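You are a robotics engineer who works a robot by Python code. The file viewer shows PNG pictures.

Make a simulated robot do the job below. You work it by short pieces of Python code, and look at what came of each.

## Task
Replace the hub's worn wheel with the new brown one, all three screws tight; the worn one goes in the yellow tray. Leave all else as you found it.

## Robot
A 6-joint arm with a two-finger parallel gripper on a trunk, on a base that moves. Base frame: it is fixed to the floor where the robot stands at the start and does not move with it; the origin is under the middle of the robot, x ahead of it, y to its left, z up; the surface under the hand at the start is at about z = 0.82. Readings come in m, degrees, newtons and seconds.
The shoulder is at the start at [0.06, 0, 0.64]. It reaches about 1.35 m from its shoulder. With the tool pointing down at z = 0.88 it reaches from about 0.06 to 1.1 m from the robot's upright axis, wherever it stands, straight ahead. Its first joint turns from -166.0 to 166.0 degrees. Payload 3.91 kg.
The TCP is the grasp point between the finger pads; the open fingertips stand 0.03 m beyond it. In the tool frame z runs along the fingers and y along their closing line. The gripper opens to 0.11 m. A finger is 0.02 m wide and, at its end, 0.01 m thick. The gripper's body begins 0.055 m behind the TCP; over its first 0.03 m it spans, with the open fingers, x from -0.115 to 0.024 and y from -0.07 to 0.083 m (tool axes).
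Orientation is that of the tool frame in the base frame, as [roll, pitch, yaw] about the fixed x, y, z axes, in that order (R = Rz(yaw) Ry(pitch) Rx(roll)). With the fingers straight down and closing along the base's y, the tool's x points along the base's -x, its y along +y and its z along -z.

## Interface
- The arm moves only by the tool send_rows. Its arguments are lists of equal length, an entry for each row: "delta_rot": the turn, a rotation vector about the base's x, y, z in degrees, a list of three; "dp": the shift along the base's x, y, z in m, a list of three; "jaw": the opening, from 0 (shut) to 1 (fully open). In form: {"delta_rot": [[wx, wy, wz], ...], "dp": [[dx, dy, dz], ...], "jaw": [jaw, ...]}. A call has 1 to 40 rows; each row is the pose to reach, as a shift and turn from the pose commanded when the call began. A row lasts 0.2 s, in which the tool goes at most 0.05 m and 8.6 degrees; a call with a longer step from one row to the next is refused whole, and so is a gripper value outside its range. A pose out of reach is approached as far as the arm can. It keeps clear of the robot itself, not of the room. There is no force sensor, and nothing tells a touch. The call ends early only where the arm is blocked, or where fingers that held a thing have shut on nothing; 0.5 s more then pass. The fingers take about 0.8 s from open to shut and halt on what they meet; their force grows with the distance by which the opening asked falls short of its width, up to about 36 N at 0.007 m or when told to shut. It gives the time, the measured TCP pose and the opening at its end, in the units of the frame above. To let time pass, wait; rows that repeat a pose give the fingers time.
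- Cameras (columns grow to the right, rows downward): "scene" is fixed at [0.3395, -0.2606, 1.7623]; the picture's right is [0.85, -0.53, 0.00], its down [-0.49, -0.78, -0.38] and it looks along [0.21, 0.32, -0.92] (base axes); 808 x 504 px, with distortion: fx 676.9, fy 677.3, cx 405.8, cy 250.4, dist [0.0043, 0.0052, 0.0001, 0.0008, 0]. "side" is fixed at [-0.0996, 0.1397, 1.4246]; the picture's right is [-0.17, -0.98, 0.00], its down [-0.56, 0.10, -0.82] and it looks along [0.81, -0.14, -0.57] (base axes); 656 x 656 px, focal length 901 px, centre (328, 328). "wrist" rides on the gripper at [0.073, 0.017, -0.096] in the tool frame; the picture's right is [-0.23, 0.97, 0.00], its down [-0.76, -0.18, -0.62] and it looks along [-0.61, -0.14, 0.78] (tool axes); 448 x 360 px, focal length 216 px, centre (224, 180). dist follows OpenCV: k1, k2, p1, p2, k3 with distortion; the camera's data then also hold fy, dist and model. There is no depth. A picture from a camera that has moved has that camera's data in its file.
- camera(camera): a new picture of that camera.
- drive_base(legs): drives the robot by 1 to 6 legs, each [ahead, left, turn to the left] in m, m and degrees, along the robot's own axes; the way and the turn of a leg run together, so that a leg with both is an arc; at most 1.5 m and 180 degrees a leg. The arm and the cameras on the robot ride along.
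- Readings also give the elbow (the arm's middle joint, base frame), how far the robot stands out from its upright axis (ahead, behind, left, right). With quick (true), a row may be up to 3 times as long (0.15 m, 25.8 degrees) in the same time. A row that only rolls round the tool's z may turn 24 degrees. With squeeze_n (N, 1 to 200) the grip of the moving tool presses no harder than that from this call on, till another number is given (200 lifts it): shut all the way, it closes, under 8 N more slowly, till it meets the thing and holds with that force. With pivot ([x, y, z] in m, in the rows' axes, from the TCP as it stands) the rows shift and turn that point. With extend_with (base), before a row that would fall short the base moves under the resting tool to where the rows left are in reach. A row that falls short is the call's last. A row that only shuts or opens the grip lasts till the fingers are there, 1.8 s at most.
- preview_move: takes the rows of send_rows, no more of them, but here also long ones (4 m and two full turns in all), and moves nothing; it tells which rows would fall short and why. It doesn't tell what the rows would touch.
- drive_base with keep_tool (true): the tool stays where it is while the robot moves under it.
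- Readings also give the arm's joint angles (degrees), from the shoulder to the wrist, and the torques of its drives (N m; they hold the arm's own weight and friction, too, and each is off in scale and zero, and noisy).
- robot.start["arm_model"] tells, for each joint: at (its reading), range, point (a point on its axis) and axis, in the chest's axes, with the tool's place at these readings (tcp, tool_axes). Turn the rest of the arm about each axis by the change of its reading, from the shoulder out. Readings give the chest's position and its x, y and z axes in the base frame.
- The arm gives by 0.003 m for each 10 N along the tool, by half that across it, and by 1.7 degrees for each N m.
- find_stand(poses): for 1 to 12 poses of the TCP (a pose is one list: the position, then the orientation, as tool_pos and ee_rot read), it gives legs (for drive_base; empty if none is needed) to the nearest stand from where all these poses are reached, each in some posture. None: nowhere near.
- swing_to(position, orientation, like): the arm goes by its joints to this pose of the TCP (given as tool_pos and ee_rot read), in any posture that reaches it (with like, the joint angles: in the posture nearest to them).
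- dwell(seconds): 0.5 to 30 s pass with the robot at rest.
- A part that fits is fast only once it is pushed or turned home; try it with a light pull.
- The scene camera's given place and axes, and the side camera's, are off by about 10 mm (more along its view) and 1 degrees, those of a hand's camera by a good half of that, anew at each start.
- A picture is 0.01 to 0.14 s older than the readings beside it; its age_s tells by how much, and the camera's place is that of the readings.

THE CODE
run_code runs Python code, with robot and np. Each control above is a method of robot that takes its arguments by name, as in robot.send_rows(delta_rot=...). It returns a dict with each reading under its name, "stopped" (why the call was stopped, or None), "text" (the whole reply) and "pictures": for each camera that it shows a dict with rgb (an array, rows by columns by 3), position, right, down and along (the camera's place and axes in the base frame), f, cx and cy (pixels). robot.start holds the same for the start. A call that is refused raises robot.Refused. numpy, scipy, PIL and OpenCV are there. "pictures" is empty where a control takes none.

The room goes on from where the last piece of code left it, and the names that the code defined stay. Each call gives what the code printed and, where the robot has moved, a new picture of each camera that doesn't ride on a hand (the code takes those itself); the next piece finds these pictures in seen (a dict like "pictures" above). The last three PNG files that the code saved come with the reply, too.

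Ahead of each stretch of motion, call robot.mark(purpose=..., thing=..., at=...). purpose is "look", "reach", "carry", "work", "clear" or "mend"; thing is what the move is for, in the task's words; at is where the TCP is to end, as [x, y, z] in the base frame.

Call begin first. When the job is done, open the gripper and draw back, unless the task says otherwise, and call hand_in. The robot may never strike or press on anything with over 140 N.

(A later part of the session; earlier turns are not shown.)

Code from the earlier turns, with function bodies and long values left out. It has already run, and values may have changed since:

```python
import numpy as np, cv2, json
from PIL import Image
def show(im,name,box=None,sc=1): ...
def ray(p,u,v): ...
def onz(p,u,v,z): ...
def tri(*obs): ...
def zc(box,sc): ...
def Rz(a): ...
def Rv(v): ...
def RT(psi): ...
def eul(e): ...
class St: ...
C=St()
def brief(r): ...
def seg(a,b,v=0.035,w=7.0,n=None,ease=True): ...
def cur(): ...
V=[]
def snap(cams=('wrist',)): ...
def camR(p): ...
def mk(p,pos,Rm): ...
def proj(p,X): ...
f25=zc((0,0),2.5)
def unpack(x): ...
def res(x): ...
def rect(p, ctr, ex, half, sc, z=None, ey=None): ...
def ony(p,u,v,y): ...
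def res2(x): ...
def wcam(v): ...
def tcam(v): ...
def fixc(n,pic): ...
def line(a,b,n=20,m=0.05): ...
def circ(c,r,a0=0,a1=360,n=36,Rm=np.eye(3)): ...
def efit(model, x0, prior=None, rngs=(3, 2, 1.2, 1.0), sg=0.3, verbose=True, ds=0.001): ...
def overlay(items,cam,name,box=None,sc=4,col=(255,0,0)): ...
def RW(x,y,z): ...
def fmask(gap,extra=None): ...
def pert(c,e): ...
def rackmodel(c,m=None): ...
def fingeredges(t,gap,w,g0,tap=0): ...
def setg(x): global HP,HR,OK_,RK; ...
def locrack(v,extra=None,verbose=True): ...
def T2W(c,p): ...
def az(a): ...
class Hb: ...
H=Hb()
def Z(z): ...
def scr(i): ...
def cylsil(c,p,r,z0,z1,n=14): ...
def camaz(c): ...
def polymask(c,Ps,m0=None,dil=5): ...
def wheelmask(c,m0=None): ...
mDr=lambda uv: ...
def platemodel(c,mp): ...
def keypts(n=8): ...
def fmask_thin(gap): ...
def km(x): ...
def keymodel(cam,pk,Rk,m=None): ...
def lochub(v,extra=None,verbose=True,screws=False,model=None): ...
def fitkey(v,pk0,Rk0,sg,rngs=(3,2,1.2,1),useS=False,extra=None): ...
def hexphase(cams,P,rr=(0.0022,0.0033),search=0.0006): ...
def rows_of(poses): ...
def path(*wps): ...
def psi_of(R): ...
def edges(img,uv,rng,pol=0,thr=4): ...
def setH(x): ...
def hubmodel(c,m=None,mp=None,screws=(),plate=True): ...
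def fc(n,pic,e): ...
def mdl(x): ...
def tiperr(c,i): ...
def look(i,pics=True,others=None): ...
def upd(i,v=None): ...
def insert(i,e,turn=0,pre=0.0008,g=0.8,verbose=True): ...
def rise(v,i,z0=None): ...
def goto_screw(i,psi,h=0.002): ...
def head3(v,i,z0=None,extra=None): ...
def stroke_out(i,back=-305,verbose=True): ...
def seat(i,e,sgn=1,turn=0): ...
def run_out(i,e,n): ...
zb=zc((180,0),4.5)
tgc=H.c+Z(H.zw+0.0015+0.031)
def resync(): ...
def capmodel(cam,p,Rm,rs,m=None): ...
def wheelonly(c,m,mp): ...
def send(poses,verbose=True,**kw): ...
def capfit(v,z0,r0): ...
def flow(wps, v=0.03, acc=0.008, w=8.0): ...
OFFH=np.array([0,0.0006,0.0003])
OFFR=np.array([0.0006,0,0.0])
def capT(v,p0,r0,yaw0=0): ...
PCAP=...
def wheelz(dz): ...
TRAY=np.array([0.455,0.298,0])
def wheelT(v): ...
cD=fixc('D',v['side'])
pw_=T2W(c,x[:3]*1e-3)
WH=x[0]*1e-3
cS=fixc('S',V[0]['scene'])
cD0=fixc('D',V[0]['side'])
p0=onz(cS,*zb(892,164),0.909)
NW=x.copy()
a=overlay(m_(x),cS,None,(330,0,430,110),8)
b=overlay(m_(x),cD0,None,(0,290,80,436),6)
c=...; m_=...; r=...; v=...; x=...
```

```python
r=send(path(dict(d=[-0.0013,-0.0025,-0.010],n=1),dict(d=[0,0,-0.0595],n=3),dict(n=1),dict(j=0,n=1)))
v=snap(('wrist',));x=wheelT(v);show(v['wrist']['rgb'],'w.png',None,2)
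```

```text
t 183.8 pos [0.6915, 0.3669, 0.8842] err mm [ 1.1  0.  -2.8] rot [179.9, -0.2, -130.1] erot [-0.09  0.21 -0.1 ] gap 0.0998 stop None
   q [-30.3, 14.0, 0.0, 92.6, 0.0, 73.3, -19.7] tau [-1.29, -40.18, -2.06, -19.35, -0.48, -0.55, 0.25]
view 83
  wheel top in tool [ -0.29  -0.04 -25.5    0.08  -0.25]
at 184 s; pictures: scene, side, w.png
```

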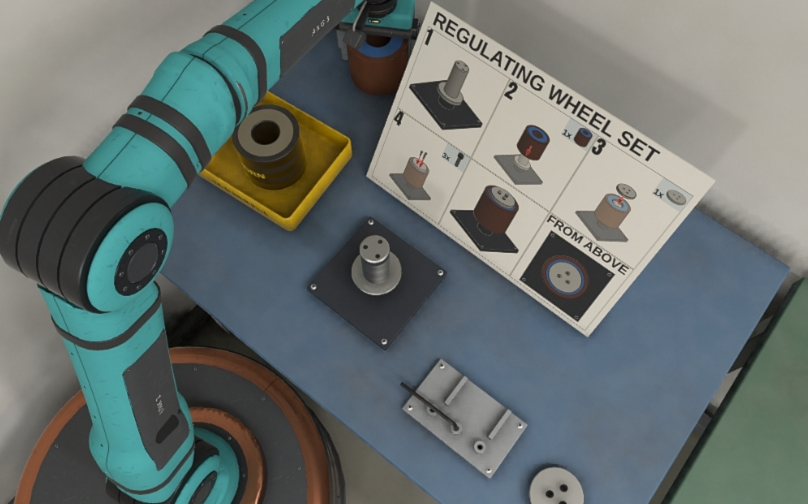

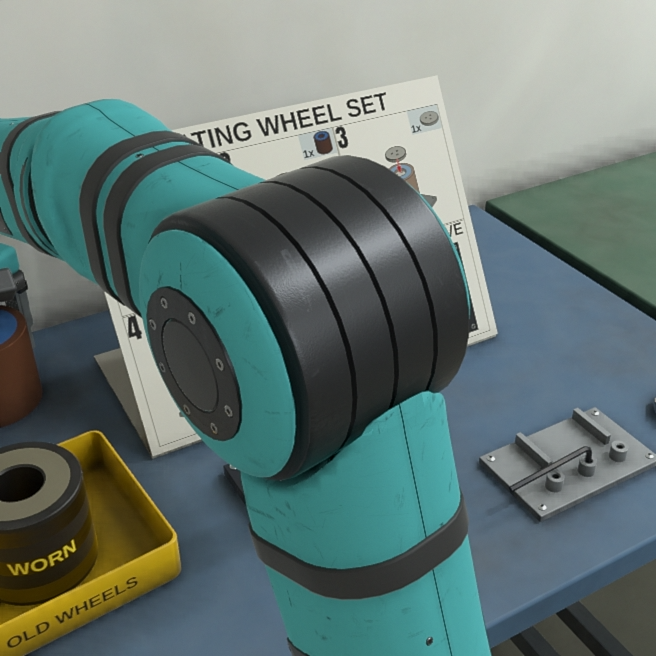

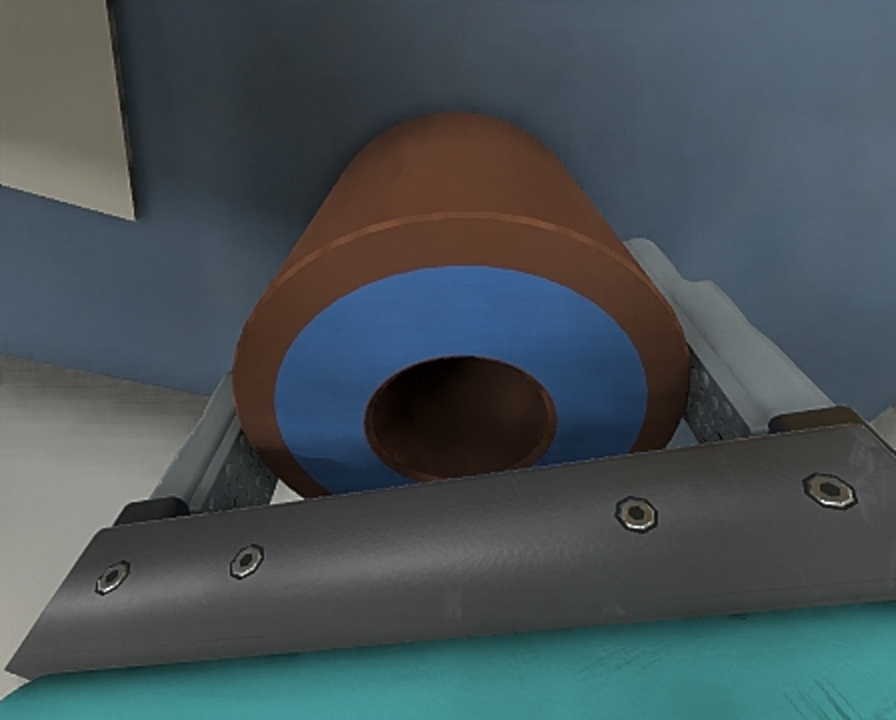

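```python
robot.mark(purpose='carry',thing='new brown wheel',at=list(H.c+Z(0.9335)))
p=C.p.copy()
r=send(flow([(p+Z(0.03),50,0),([0.67,0.366,0.975],50,0),([0.595,0.34,1.022],50,0),([0.52,0.25,1.04],50,0),([0.492,0.10,1.04],50,0),(H.c-OFFH+Z(1.031),50,0)],v=0.03,acc=0.007))
v=snap(('wrist','side','scene'));XW=wheelT(v)
def locw(v,XW):
    Rw=Rv([XW[3],XW[4],0]);pt_=XW[:3]*1e-3;pb=pt_+Rw[:,2]*0.091
    hull=np.r_[circ(pt_,0.0505),circ(pb,0.0505)]
    c0=wcam(v);m=fmask(v['gap'],[hull]);cD=fixc('D',v['side']);cS=fixc('S',v['scene'])
    def f(x):
        c=pert(c0,x);it=platemodel(c,m)+rackmodel(c,m);b=T2W(c,pb);t=T2W(c,pt_)
        for cm in(cD,cS):
            a=camaz(cm);it.append((cm,circ(b+Z(0.0007),0.0501,a-75,a+80,50),0))
        a=camaz(cD)
        for s_ in(-86,86): it.append((cD,line(b+0.0502*az(a+s_),t+0.0502*az(a+s_),30),0))
        return it
    x=efit(f,np.zeros(6),lambda x:x/np.array([.7,.7,.7,.07,.07,.07]),verbose=False);c=pert(c0,x);v['c']=c;v['its']=f(x)
    eb=(T2W(c,pb)-H.c-Z(0.9533))*1e3;et=(T2W(c,pt_)-H.c-Z(H.zw))*1e3
    print('vis-read',x.round(2),'bottom err',eb.round(2),'top err',et.round(2));return eb,et
eb,et=locw(v,XW)
overlay(v['its'],v['c'],'w.png',None,2);overlay(v['its'],v['side'],'a.png',(230,250,440,520),4);overlay(v['its'],v['scene'],'b.png',(310,180,450,320),6);
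```

```text
t 188.5 pos [0.4923, 0.0393, 1.0297] err mm [ 2.4  0.1 -1. ] rot [179.8, -0.2, -130.1] erot [-0.02  0.28 -0.1 ] gap 0.0998 stop None
   q [-5.1, -15.8, 0.0, 109.3, 0.0, 86.6, -44.8] tau [0.09, -15.87, -2.02, -27.21, -0.07, 0.26, 0.2]
view 84
  wheel top in tool [ -0.31  -0.03 -25.48   0.06  -0.25]
vis-read [-0.46  0.31  0.41 -0.12 -0.11  0.02] bottom err [ 2.54 -0.04 11.62] top err [ 2.43 -0.07 96.82]
at 189 s; pictures: scene, side, w.png, a.png, b.png
```

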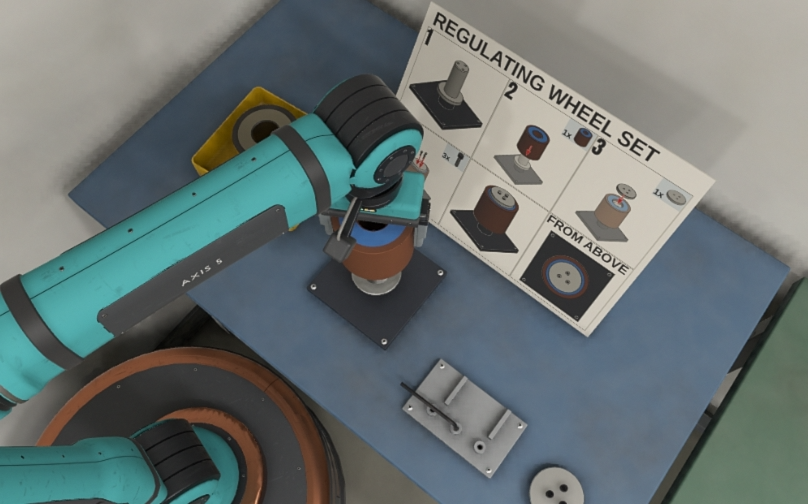

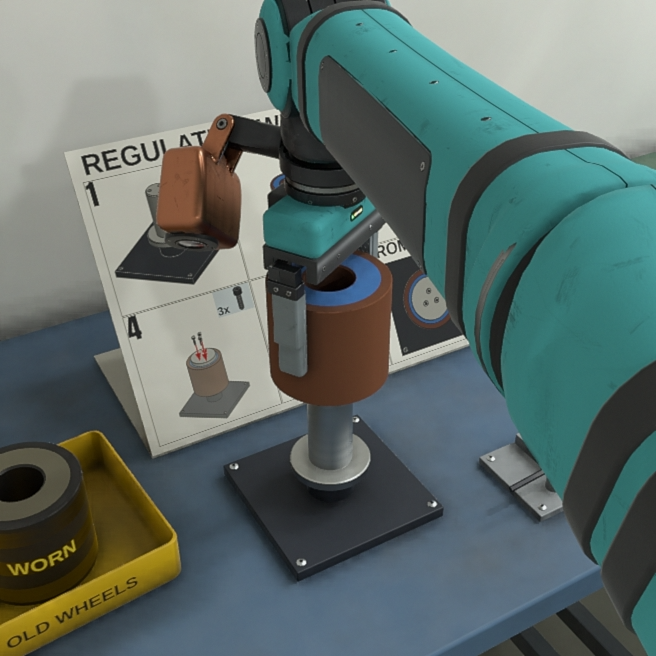

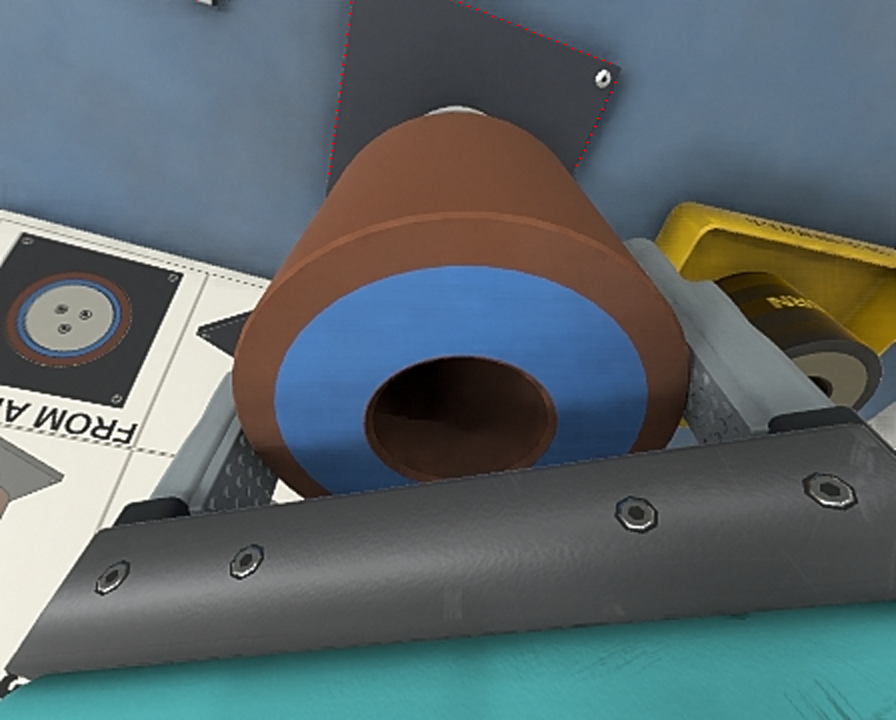

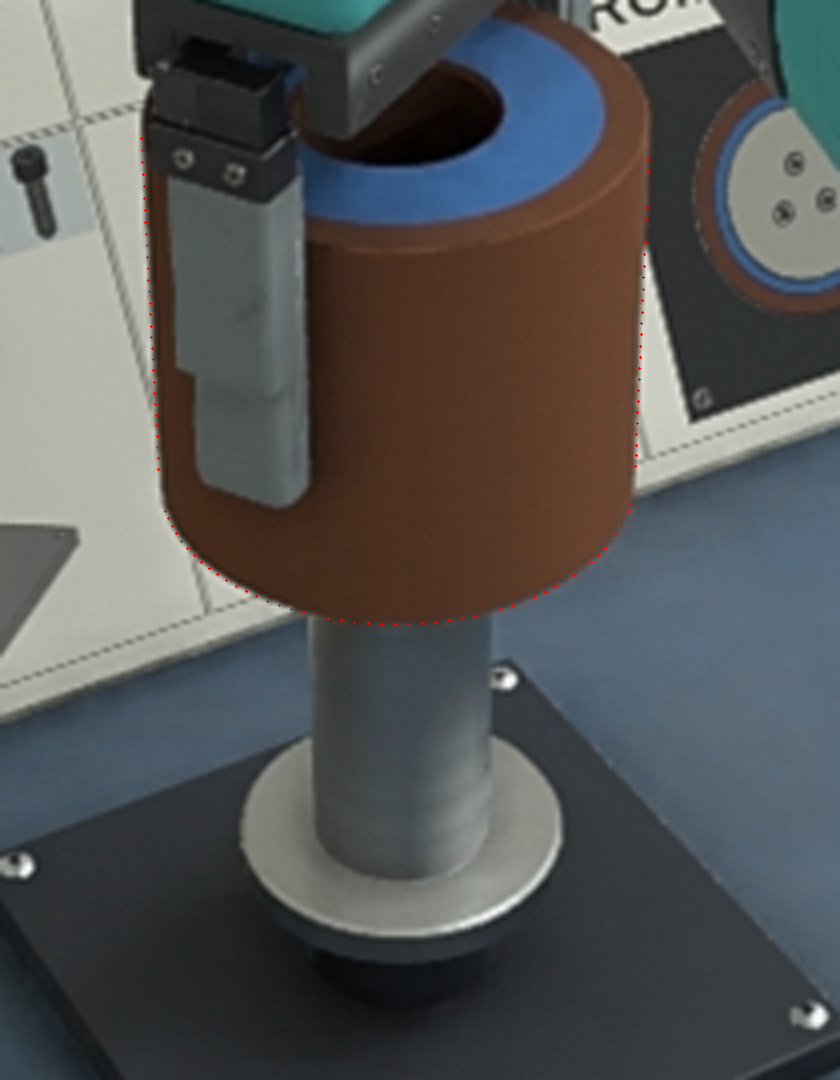

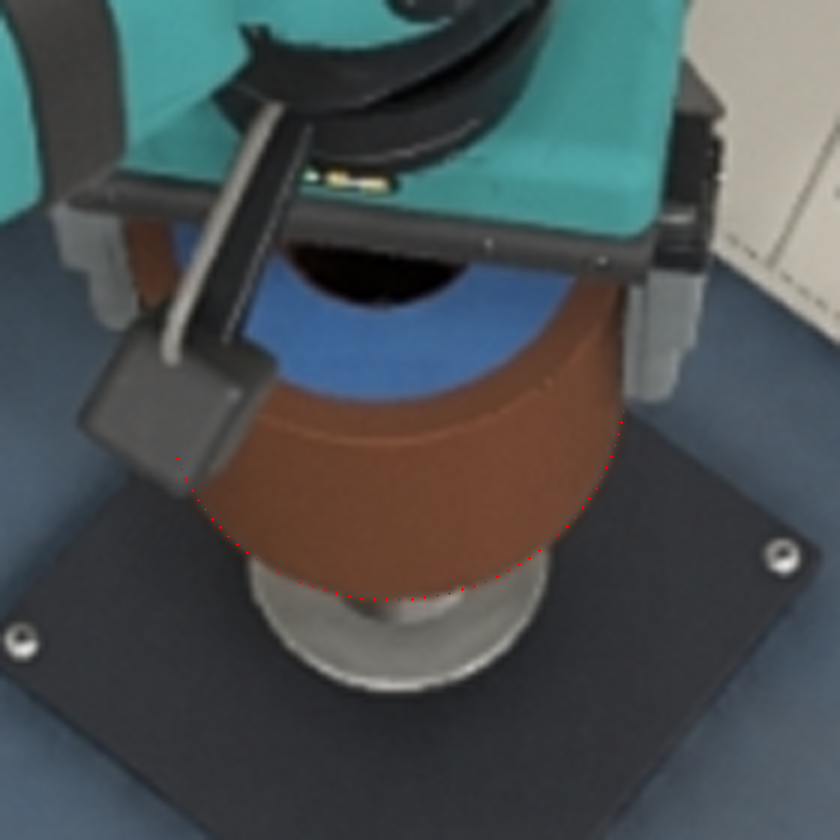

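```python
r=send(path(dict(d=[-0.0023,0,-0.008],n=2),dict(d=[0,0,-0.015],n=3)))
v=snap(('wrist','side','scene'));XW=wheelT(v);eb,et=locw(v,XW)
```

```text
t 189.9 pos [0.4883, 0.0383, 1.0063] err mm [ 0.7 -0.9 -1.4] rot [-179.6, 0.2, -130.0] erot [-0.1  -0.43 -0.  ] gap 0.0998 stop None
   q [-5.3, -16.4, 0.0, 112.1, -0.1, 83.8, -44.7] tau [0.41, -16.57, -2.22, -24.9, -0.06, 1.17, 0.17]
view 85
  wheel top in tool [ -0.31  -0.03 -25.46   0.05  -0.29]
vis-read [-0.39  0.27  0.3   0.03 -0.1   0.  ] bottom err [  0.1    0.04 -11.57] top err [-1.1  -0.13 73.62]
at 190 s; pictures: scene, side
```

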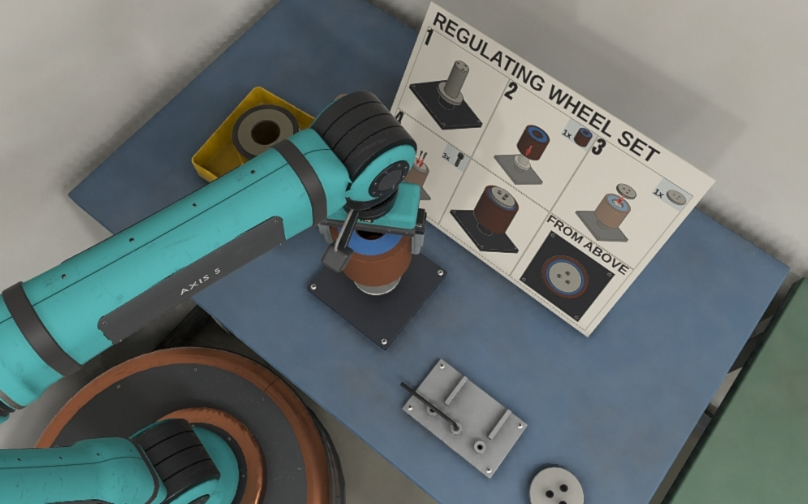

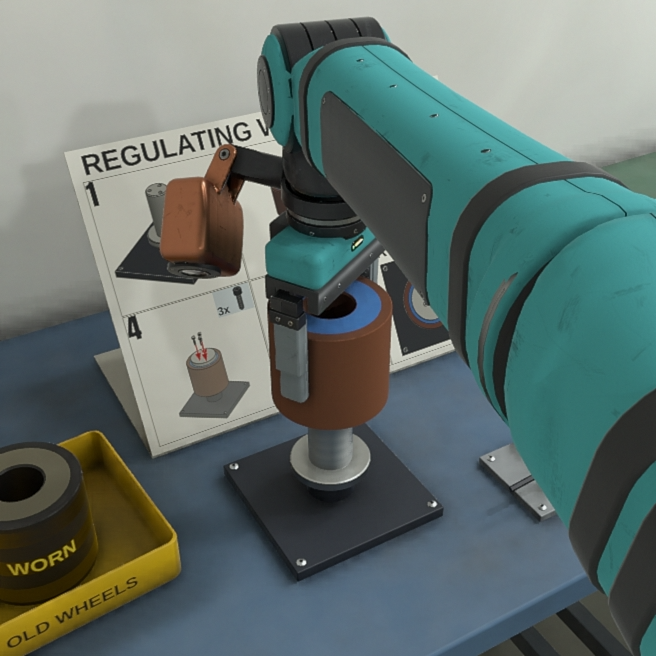

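```python
r=send(path(dict(d=[0.0017,0.0002,-0.006],n=1),dict(d=[0,0,-0.06],n=5)))
v=snap(('wrist','side','scene'));XW=wheelT(v);eb,et=locw(v,XW)
if not r['stopped'] and r['joint torques'][3]<-18:
    robot.mark(purpose='work',thing='new brown wheel',at=list(H.c+Z(0.9335)))
    r=send(path(dict(d=[0,0,-et[2]*1e-3-0.005],n=3)))
    v=snap(('wrist','side','scene'));XW=wheelT(v);eb,et=locw(v,XW)
overlay(v['its'],v['c'],'w.png',None,2);
```

```text
t 191.4 pos [0.4888, 0.0397, 0.9398] err mm [-0.5  0.3 -1.9] rot [-180.0, -0.1, -130.1] erot [-0.08  0.06 -0.1 ] gap 0.0998 stop None
   q [-5.2, -15.5, 0.0, 118.5, 0.0, 77.1, -44.8] tau [1.23, -16.28, -1.9, -27.56, -0.24, 0.47, 0.19]
view 86
  wheel top in tool [ -0.29  -0.02 -25.47   0.09  -0.22]
vis-read [ 0.11 -0.09  0.33  0.04 -0.03  0.05] bottom err [  0.29  -0.16 -78.65] top err [ 0.   -0.25  6.55]
t 192.3 pos [0.4914, 0.0395, 0.9341] err mm [2.1 0.1 3.9] rot [-179.9, -0.1, -130.1] erot [-0.14 -0.01 -0.1 ] gap 0.0998 stop None
   q [-5.3, -15.3, 0.0, 118.9, -0.1, 76.4, -44.7] tau [-0.54, -8.49, -2.06, -19.34, 0.89, 0.65, 0.17]
view 87
  wheel top in tool [ -0.31  -0.04 -25.46   0.06  -0.33]
vis-read [-1.03  0.04 -0.21  0.02 -0.    0.02] bottom err [  0.52   0.1  -84.69] top err [ 0.14 -0.07  0.51]
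at 192 s; pictures: scene, side, w.png
```

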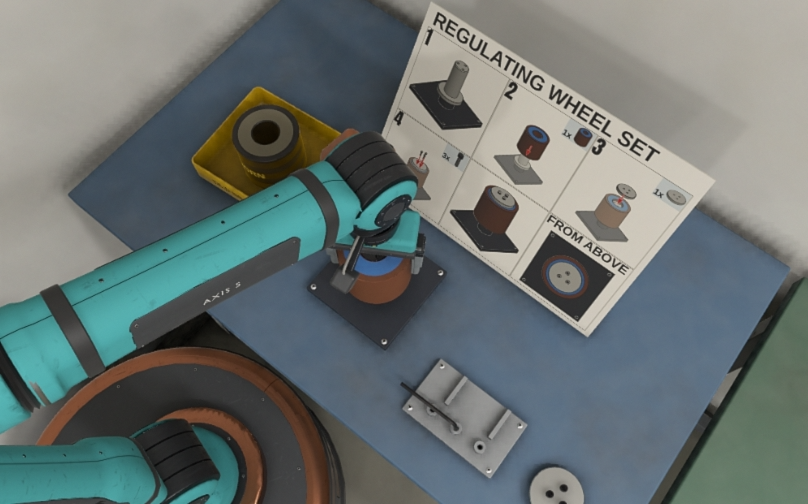

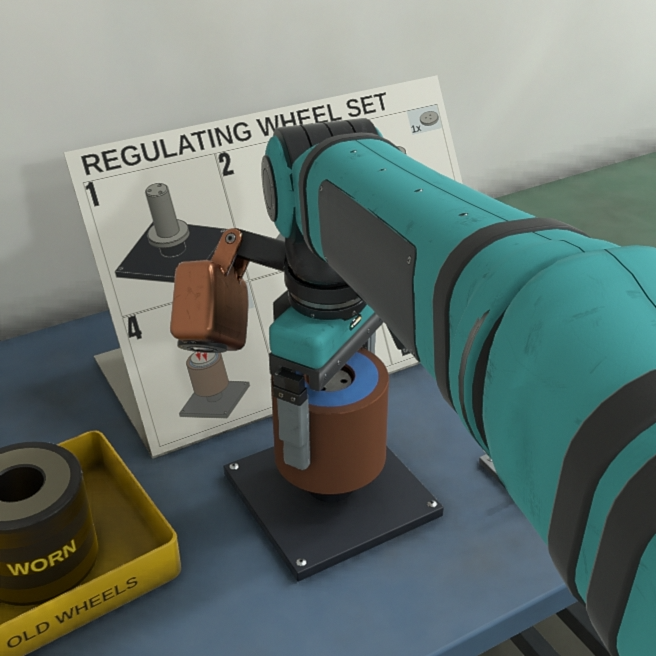

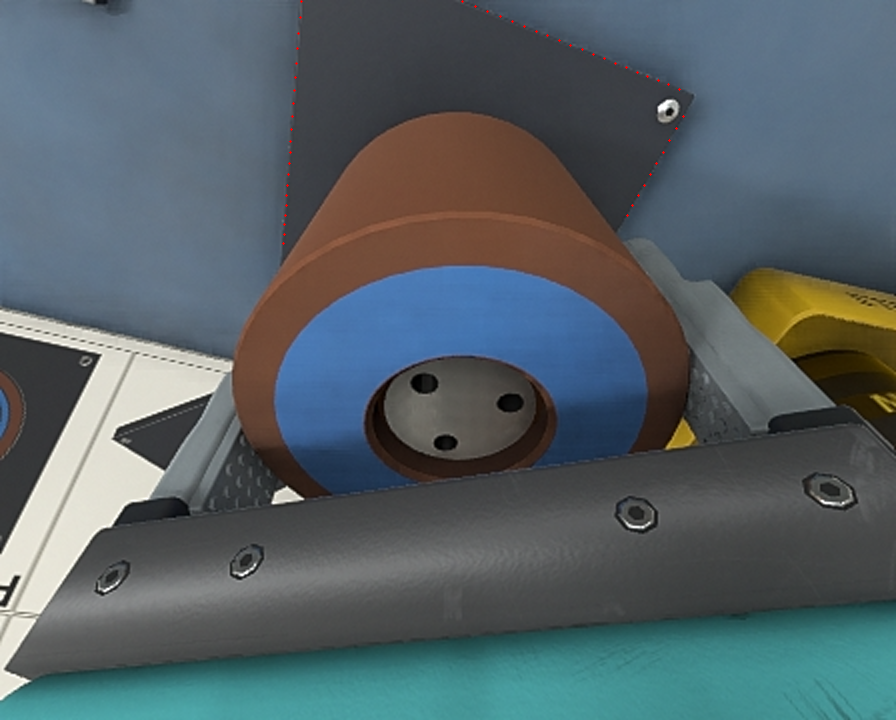

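```python
def hubT(v):
    t=tcam(v);m=fmask(v['gap'])
    def m_(x):
        p=x[:3]*1e-3;return [(t,circ(p+v['c']['Rt'].T@(0.012*az(x[3]+120*i)),0.0031,n=24),0,m) for i in range(3)]+[(t,circ(p,0.018,70,290,50),0,m)]
    return efit(m_,[-.5,0,-20,20],verbose=False)
for k in(78,87): print(k,hubT(V[k])[:3]-wheelT(V[k])[:3])
r=send(path(dict(d=[0,0,-0.003],n=1)))
v=snap(('wrist','side','scene'));XW=wheelT(v);eb,et=locw(v,XW);print(hubT(v)[:3]-XW[:3])
```

```text
wheel top in tool [ -0.7   -0.05 -25.67   0.03   0.11]
78 [0.2456 0.089  5.8685]
  wheel top in tool [ -0.31  -0.04 -25.46   0.06  -0.33]
87 [0.616  0.1812 5.7317]
t 192.7 pos [0.4914, 0.0396, 0.9341] err mm [2.1 0.2 6.9] rot [-180.0, -0.1, -129.9] erot [-0.08  0.06  0.1 ] gap 0.0998 stop None
   q [-5.3, -15.3, 0.0, 118.9, -0.1, 76.4, -44.7] tau [-0.55, -6.73, -2.1, -17.19, 1.86, -0.14, 0.07]
view 88
  wheel top in tool [ -0.29  -0.04 -25.49   0.05  -0.32]
vis-read [-0.92 -0.06 -0.19  0.04  0.01  0.  ] bottom err [  0.49   0.2  -84.65] top err [ 0.22 -0.06  0.54]
[0.7904 0.1691 5.6628]
at 193 s; pictures: scene, side
```

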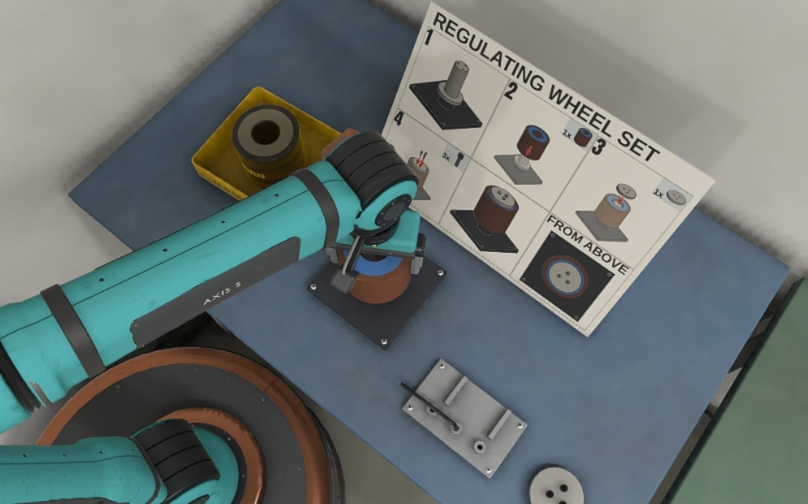

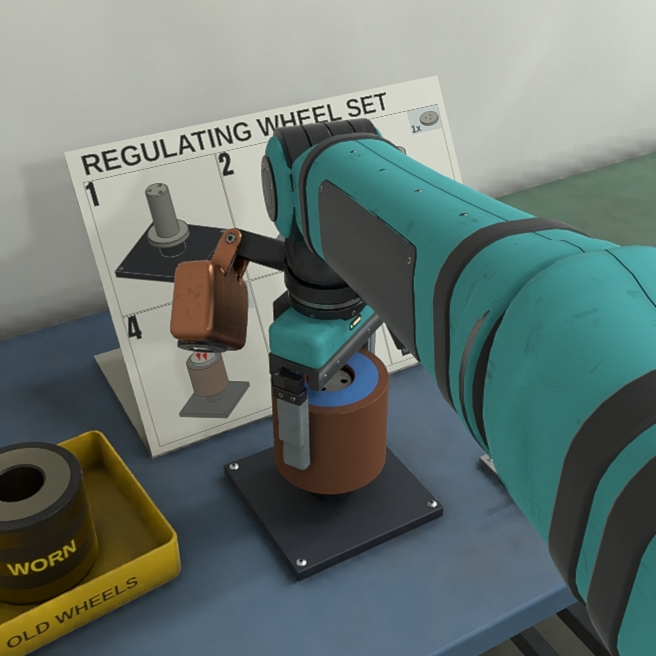

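```python
robot.mark(purpose='clear',thing='new brown wheel',at=list(C.p+Z(0.08)))
r=send(path(dict(j=1,n=1)))
tgp=PCAP+Z(0.022);p=C.p+[0.0006,0,0]
robot.mark(purpose='reach',thing='cap with its screws',at=list(tgp))
r=send(flow([(p+Z(0.045),50,1),(p+Z(0.078),50,1),([0.497,-0.03,1.02],50,0.95),([0.512,-0.15,0.995],50,0.88),([0.531,-0.30,0.93],50,0.82),(tgp-OFFR+Z(0.02),50,0.82)],v=0.045,acc=0.016))
v=snap(('wrist','side','scene'));c=locrack(v);p_,x=capT(v,PCAP,5.5);print((p_-c['pt'])*1e3)
overlay(v['its'],c,'w.png',(140,50,320,210),6);show(v['side']['rgb'],'a.png',(260,320,400,430),8)
```

```text
t 193.5 pos [0.4902, 0.0397, 0.9274] err mm [0.9 0.3 0.2] rot [179.9, -0.3, -130.1] erot [-0.17  0.27 -0.1 ] gap 0.1103 stop None
   q [-5.3, -15.2, 0.0, 119.6, -0.1, 75.7, -44.7] tau [1.13, -9.52, -1.85, -19.2, -0.03, 0.3, 0.1]
t 197.3 pos [0.5361, -0.3432, 0.8745] err mm [0.6 1.6 0.2] rot [180.0, -0.3, -130.1] erot [-0.23  0.19 -0.1 ] gap 0.0899 stop None
   q [35.9, 0.9, 0.0, 109.9, -0.2, 69.0, -85.6] tau [0.67, -26.22, -1.75, -18.4, -0.09, 0.36, 0.2]
view 89
n 72 med px 0.122
vis-read [ 0.2158 -0.5173 -0.542   0.0016  0.0411 -0.0661] true-cmd [ 0.6614  0.2539 -0.7593] [-0.2053  0.1594 -0.1878]
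  cap [ 0.5363 -0.3449  0.8325] [-1.72  5.44  5.3   6.22] in tool [ 0.01 -0.27 41.07]
[  0.0813  -0.3314 -41.0696]
at 197 s; pictures: scene, side, w.png, a.png
```

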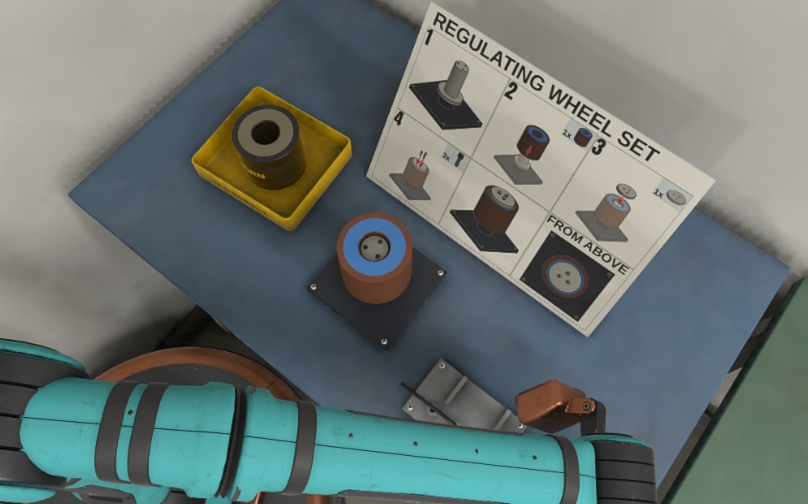

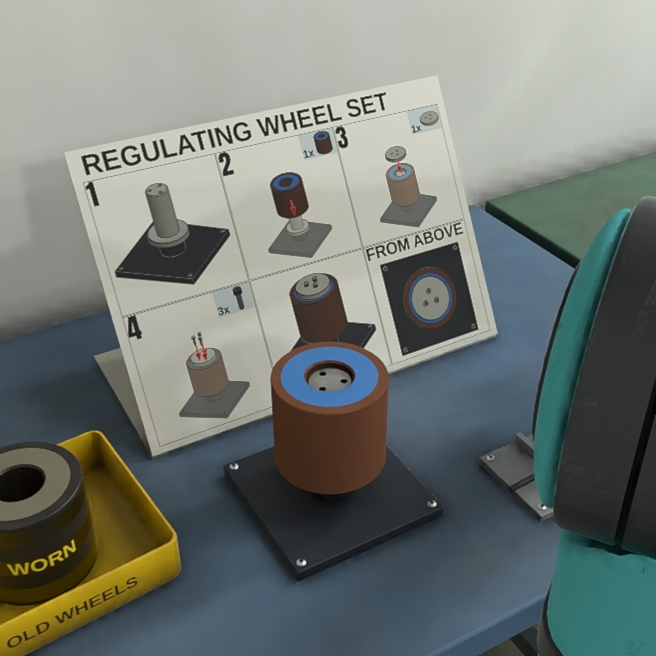

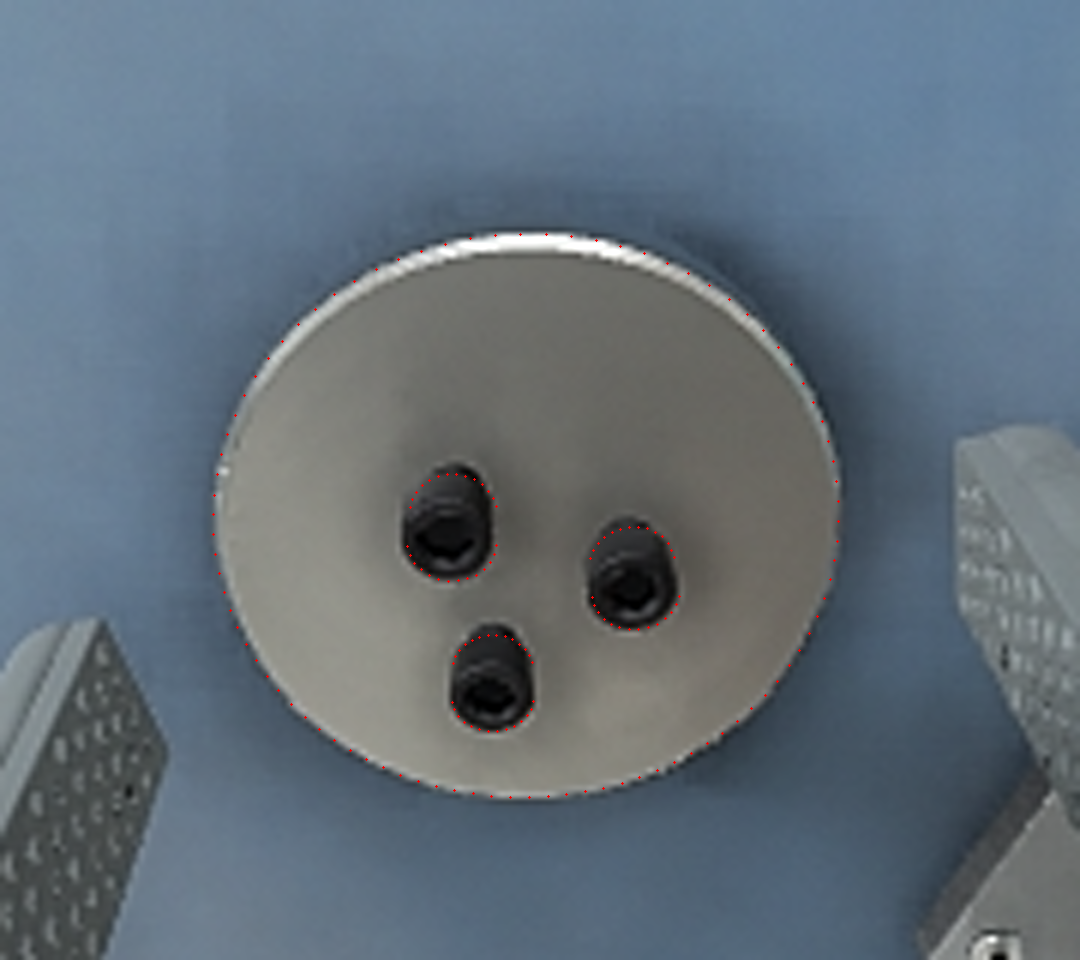

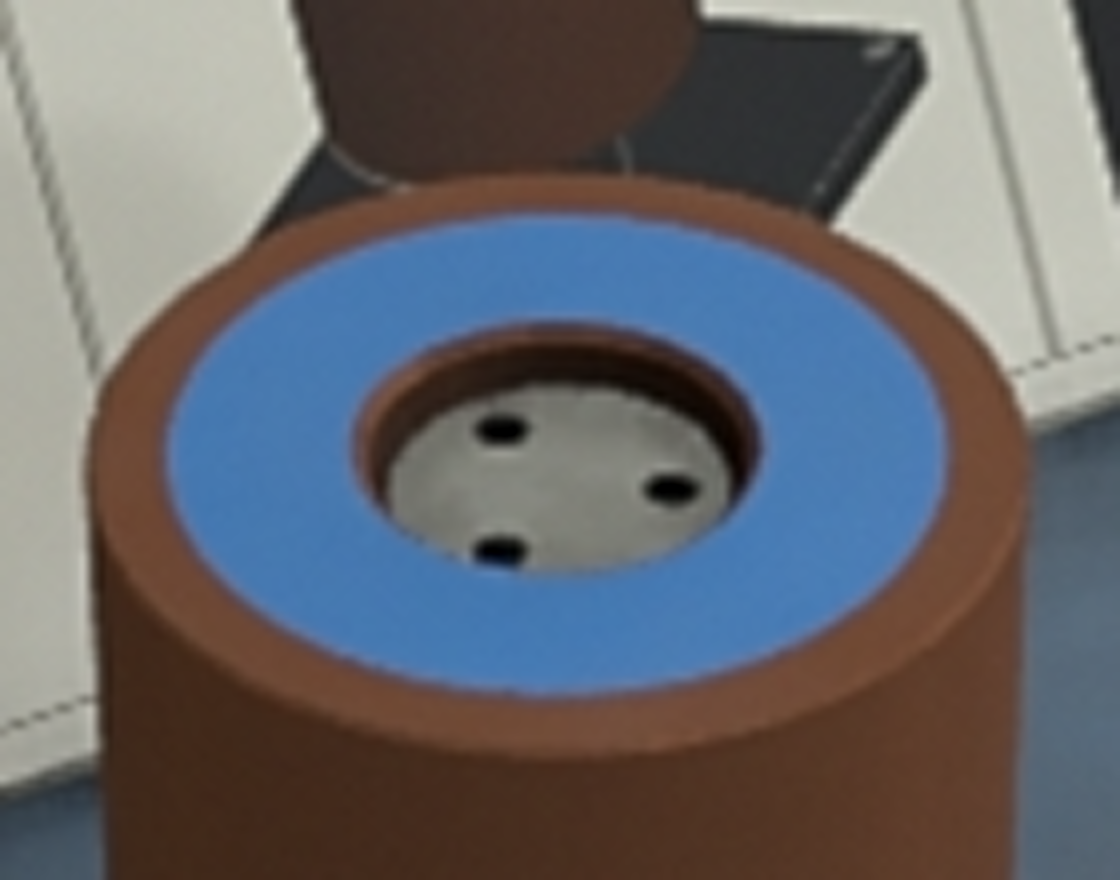

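```python
r=send(path(dict(d=[0.0001,-0.0003,-0.0195],j=0.74,n=2),dict(n=1),dict(j=0,n=1)))
v=snap();c=locrack(v);p_,x=capT(v,PCAP,5.5)
robot.mark(purpose='carry',thing='cap with its screws',at=list(tgc))
r=send(path(dict(d=Z(0.003),n=1),dict(d=Z(0.015),n=3)))
v=snap();c=locrack(v);p_,x=capT(v,T2W(c,[0,0,.022]),0)
overlay(v['its'],c,'w.png',(140,70,320,230),6);
```

```text
t 198.9 pos [0.5359, -0.3442, 0.8542] err mm [ 0.3  0.9 -0.6] rot [179.9, -0.2, -130.1] erot [-0.09  0.21 -0.1 ] gap 0.071 stop None
   q [35.9, 1.6, 0.0, 111.3, -0.1, 67.1, -85.7] tau [1.08, -25.12, -1.89, -17.81, -0.31, 0.69, 0.17]
view 90
n 64 med px 0.159
vis-read [ 0.5842 -0.0623 -0.2773  0.0005  0.0044 -0.014 ] true-cmd [ 1.1355  0.1711 -0.5626] [-0.1149  0.1284 -0.1631]
  cap [ 0.5366 -0.3452  0.8329] [-0.75  5.31  5.56  5.76] in tool [ 0.24 -0.01 21.39]
t 200.1 pos [0.5359, -0.3445, 0.873] err mm [0.3 0.6 0.2] rot [179.9, -0.2, -130.1] erot [-0.09  0.21 -0.1 ] gap 0.071 stop None
   q [35.9, 1.1, 0.0, 109.9, -0.1, 69.0, -85.6] tau [0.79, -27.82, -1.95, -20.31, -0.12, 0.44, 0.21]
view 91
n 94 med px 0.133
vis-read [ 1.0321 -0.6353 -1.6916 -0.0312  0.0203 -0.0545] true-cmd [ 1.6737 -0.0093 -1.0135] [-0.0995  0.1532 -0.1976]
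  cap [ 0.537  -0.3453  0.8505] [-0.18 -0.87 -0.65 -1.44] in tool [ 0.27  0.08 21.36]
at 200 s; pictures: scene, side, w.png
```

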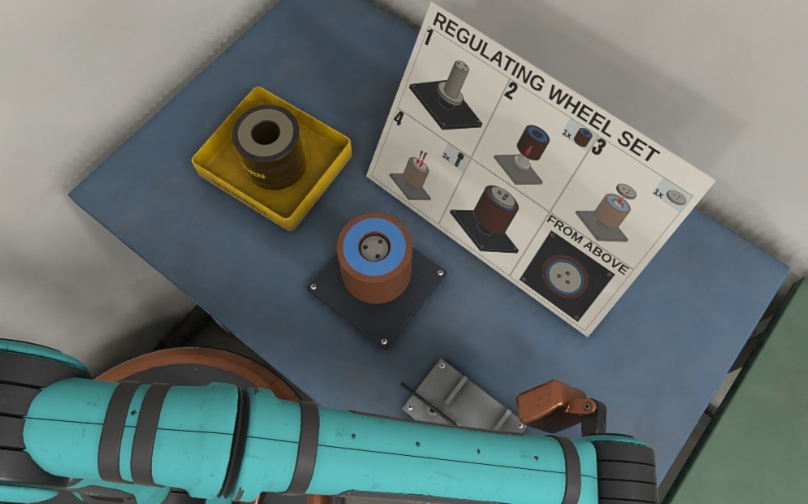

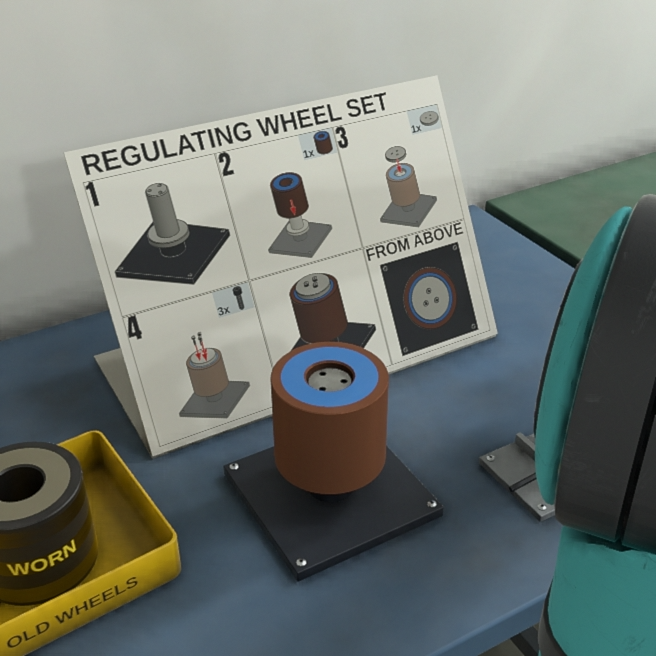

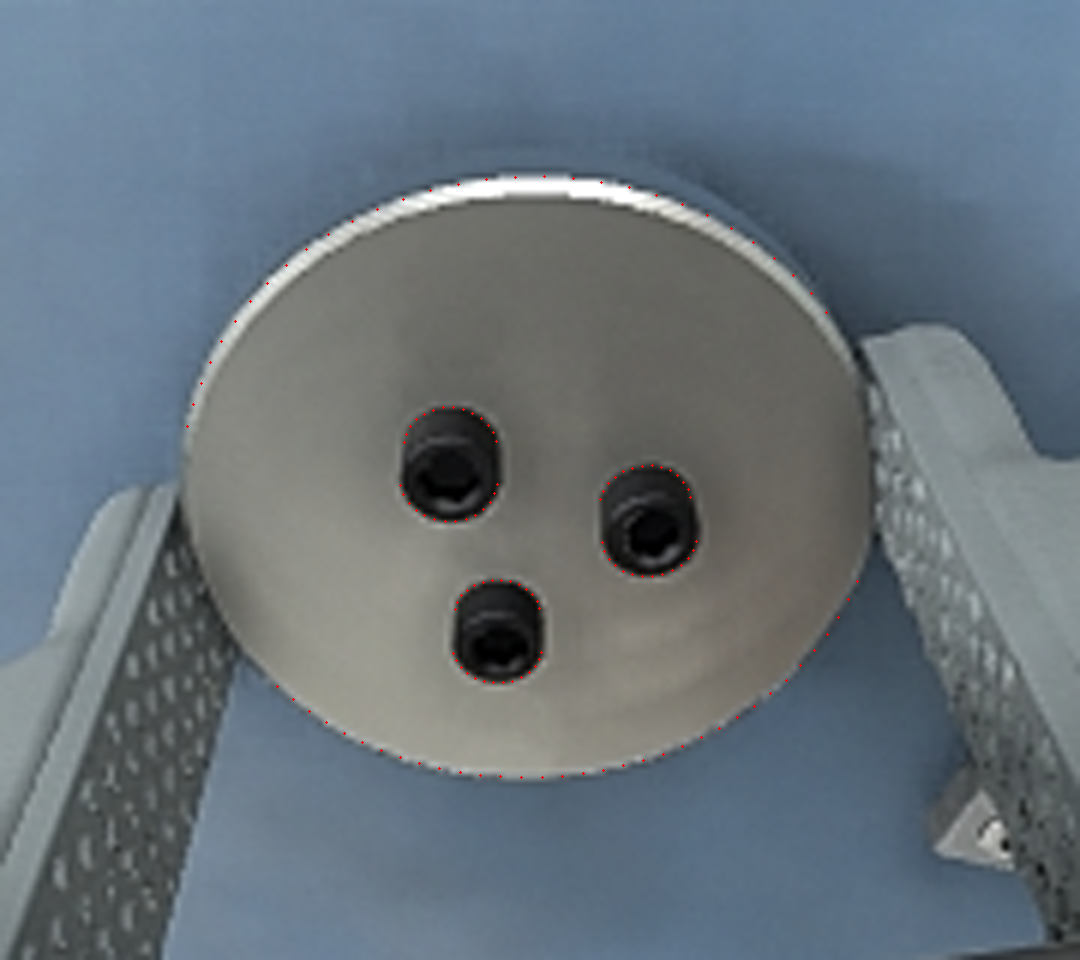

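```python
tgc=H.c+Z(H.zt+0.0214);p=C.p.copy()
P_=flow([(p+[0,0.008,0.03],50,0),([0.525,-0.24,0.955],50.1,0),([0.505,-0.085,1.018],50.3,0),([0.492,0.01,1.022],50.4,0),(tgc-OFFH+Z(0.016),50.4,0)],v=0.024,acc=0.005)
r=send(P_)
v=snap(('wrist','side'));c=lochub(v,model=wheelonly);x=capfit(v,(c['pt'][2]-tgc[2])*1e3,0)
overlay(v['its'],c,'w.png',(100,20,380,240),4);show(v['side']['rgb'],'a.png',(260,290,440,430),6)
cD=fixc('D',V[89]['side']);cS=fixc('S',V[89]['scene'])
def m_(x):
    p=H.c+Z(H.zw)+x*1e-3;return [(cm,circ(p,rr_,n=80),0) for cm in(cD,cS) for rr_ in(H.rb,0.022)]
print('new wheel',efit(m_,np.zeros(3)))
cD=fixc('D',V[73]['side']);cS=fixc('S',V[73]['scene']);print('worn wheel',efit(m_,np.zeros(3)))
```

```text
t 205.9 pos [0.49, 0.04, 1.0059] err mm [ 0.1  0.8 -0.5] rot [179.9, 0.1, -129.8] erot [ 0.14  0.01 -0.2 ] gap 0.071 stop None
   q [-5.2, -16.0, 0.0, 111.9, 0.1, 84.0, -45.0] tau [1.34, -11.11, -2.07, -21.14, -0.15, 0.36, 0.09]
view 92
vis-read [-0.44  0.83 -0.24 -0.08 -0.11  0.06] true-cmd [-0.25  0.73 -0.62] [ 0.05 -0.15 -0.15]
  cap [-0.8  -0.29 16.11 -0.71  0.13  0.53 -0.97 -0.65 -0.94] in tool [ 0.72  0.18 20.37]
n 320 med px 0.122
new wheel [0.3047 0.1348 0.2488]
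n 314 med px 0.121
worn wheel [0.0963 0.0247 0.2882]
at 206 s; pictures: scene, side, w.png, a.png
```

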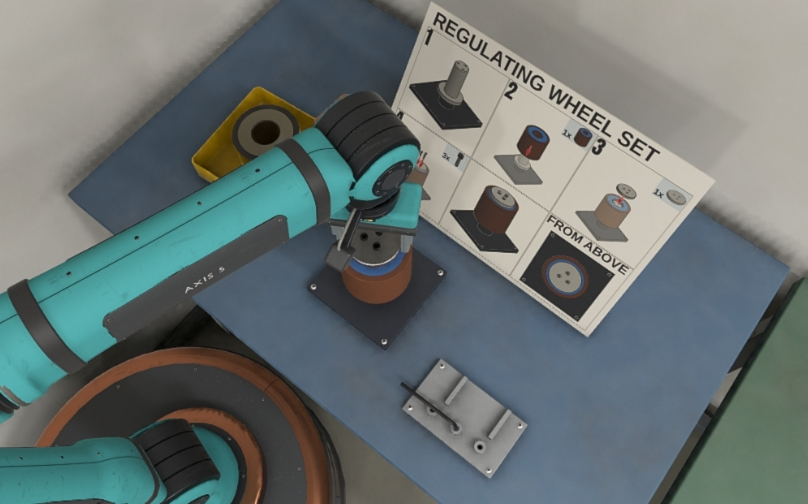

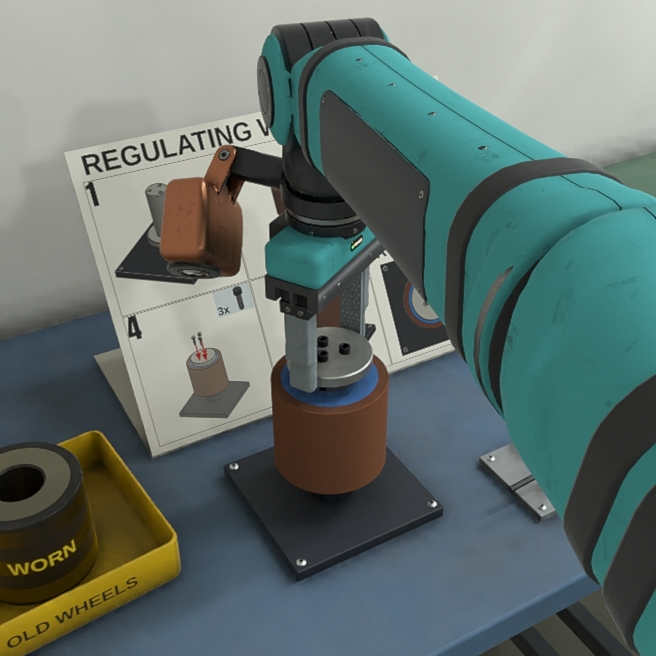

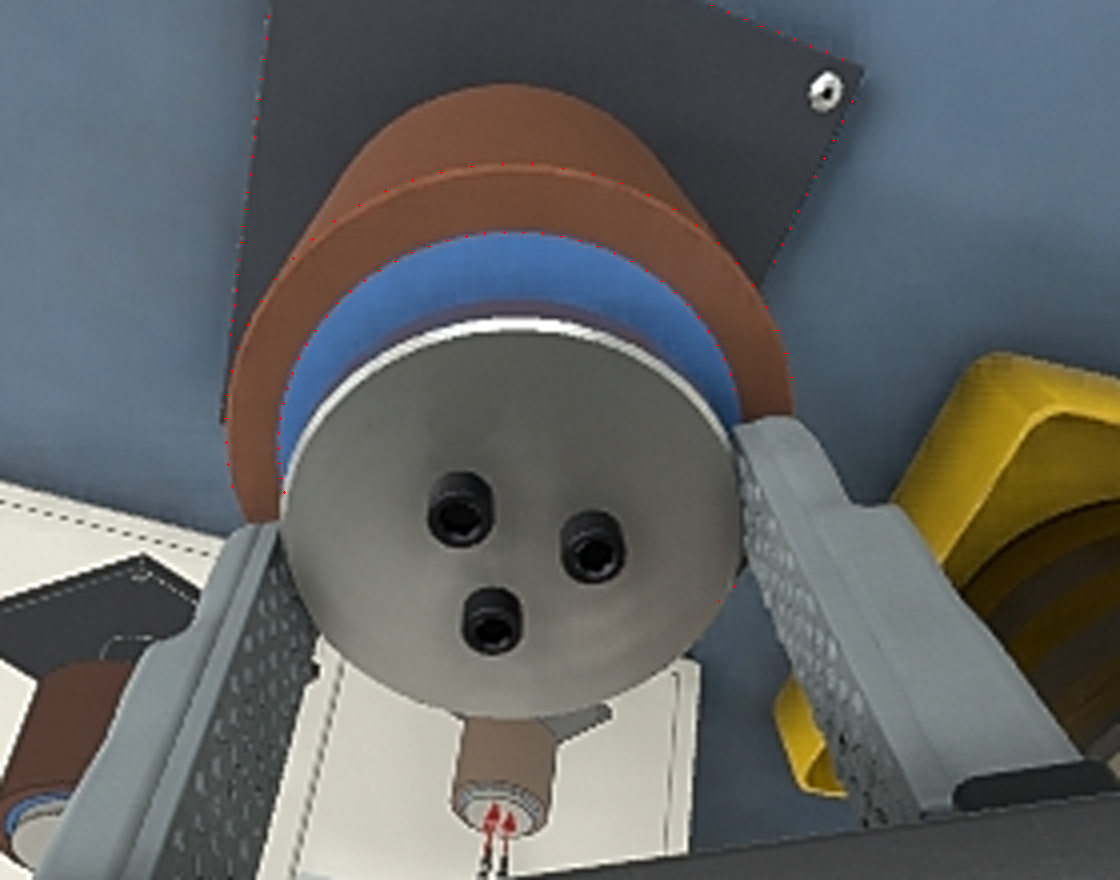

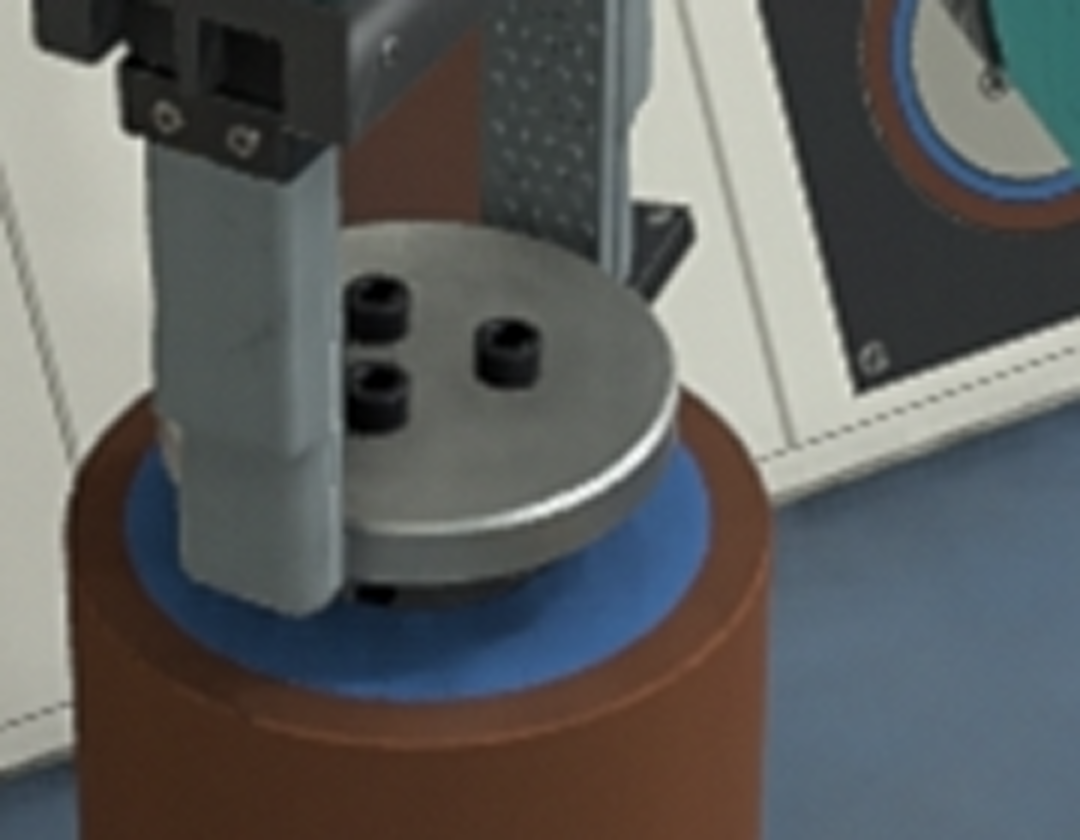

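```python
r=send(path(dict(d=[0.0005,0.0002,-0.0098],turn=-0.15,n=2)))
v=snap(('wrist','side'));c=lochub(v,model=wheelonly);x=capfit(v,(c['pt'][2]-tgc[2])*1e3,0)
e=(T2W(c,[0.0003,0.0001,0.0212])-H.c-Z(H.zt))*1e3;print(e)
e=(e+x[:3])/2
if np.abs(e[:2]).max()<1.2:
    r=send(path(dict(d=np.r_[-0.75*e[:2],-1.5]*1e-3,n=1),dict(d=Z(-(e[2]-1.5+1.8)*1e-3),n=3)))
    v=snap(('wrist','side'));c=lochub(v,model=wheelonly);x=capfit(v,0,4)
overlay(v['its'],c,'w.png',(100,20,380,240),4);show(v['side']['rgb'],'a.png',(260,290,440,430),6)
```

```text
t 206.8 pos [0.4902, 0.0393, 0.9951] err mm [-0.2 -0.1 -1.5] rot [179.9, 0.1, -129.8] erot [ 0.14  0.01 -0.05] gap 0.071 stop None
   q [-5.2, -16.0, 0.0, 113.0, 0.1, 82.8, -45.1] tau [1.22, -10.05, -2.05, -21.42, 0.06, 0.23, 0.13]
view 93
vis-read [-0.28  0.65 -0.38 -0.03 -0.13 -0.01] true-cmd [ 0.1   0.28 -1.37] [ 0.12 -0.11 -0.03]
  cap [-0.05 -0.44  5.75 -0.74 -0.03  0.06 -0.97 -0.84 -0.4 ] in tool [ 0.72  0.3  20.18]
[ 0.3747 -0.2456  4.7306]
t 207.8 pos [0.4906, 0.0403, 0.9914] err mm [0.3 0.6 1.8] rot [179.9, 0.2, -129.8] erot [ 0.22 -0.05 -0.05] gap 0.0705 stop None
   q [-5.2, -16.0, 0.0, 113.5, 0.2, 82.3, -45.1] tau [1.56, -9.58, -2.11, -18.52, -0.25, 0.67, 0.14]
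view 94
vis-read [-0.44  0.19 -0.75 -0.02 -0.1   0.02] true-cmd [-0.08  0.29  1.  ] [ 0.13 -0.18  0.04]
  cap [-0.07 -0.14  0.29 -0.63  0.   -0.17  3.35  3.29  3.31] in tool [ 0.53  0.13 20.97]
at 208 s; pictures: scene, side, w.png, a.png
```

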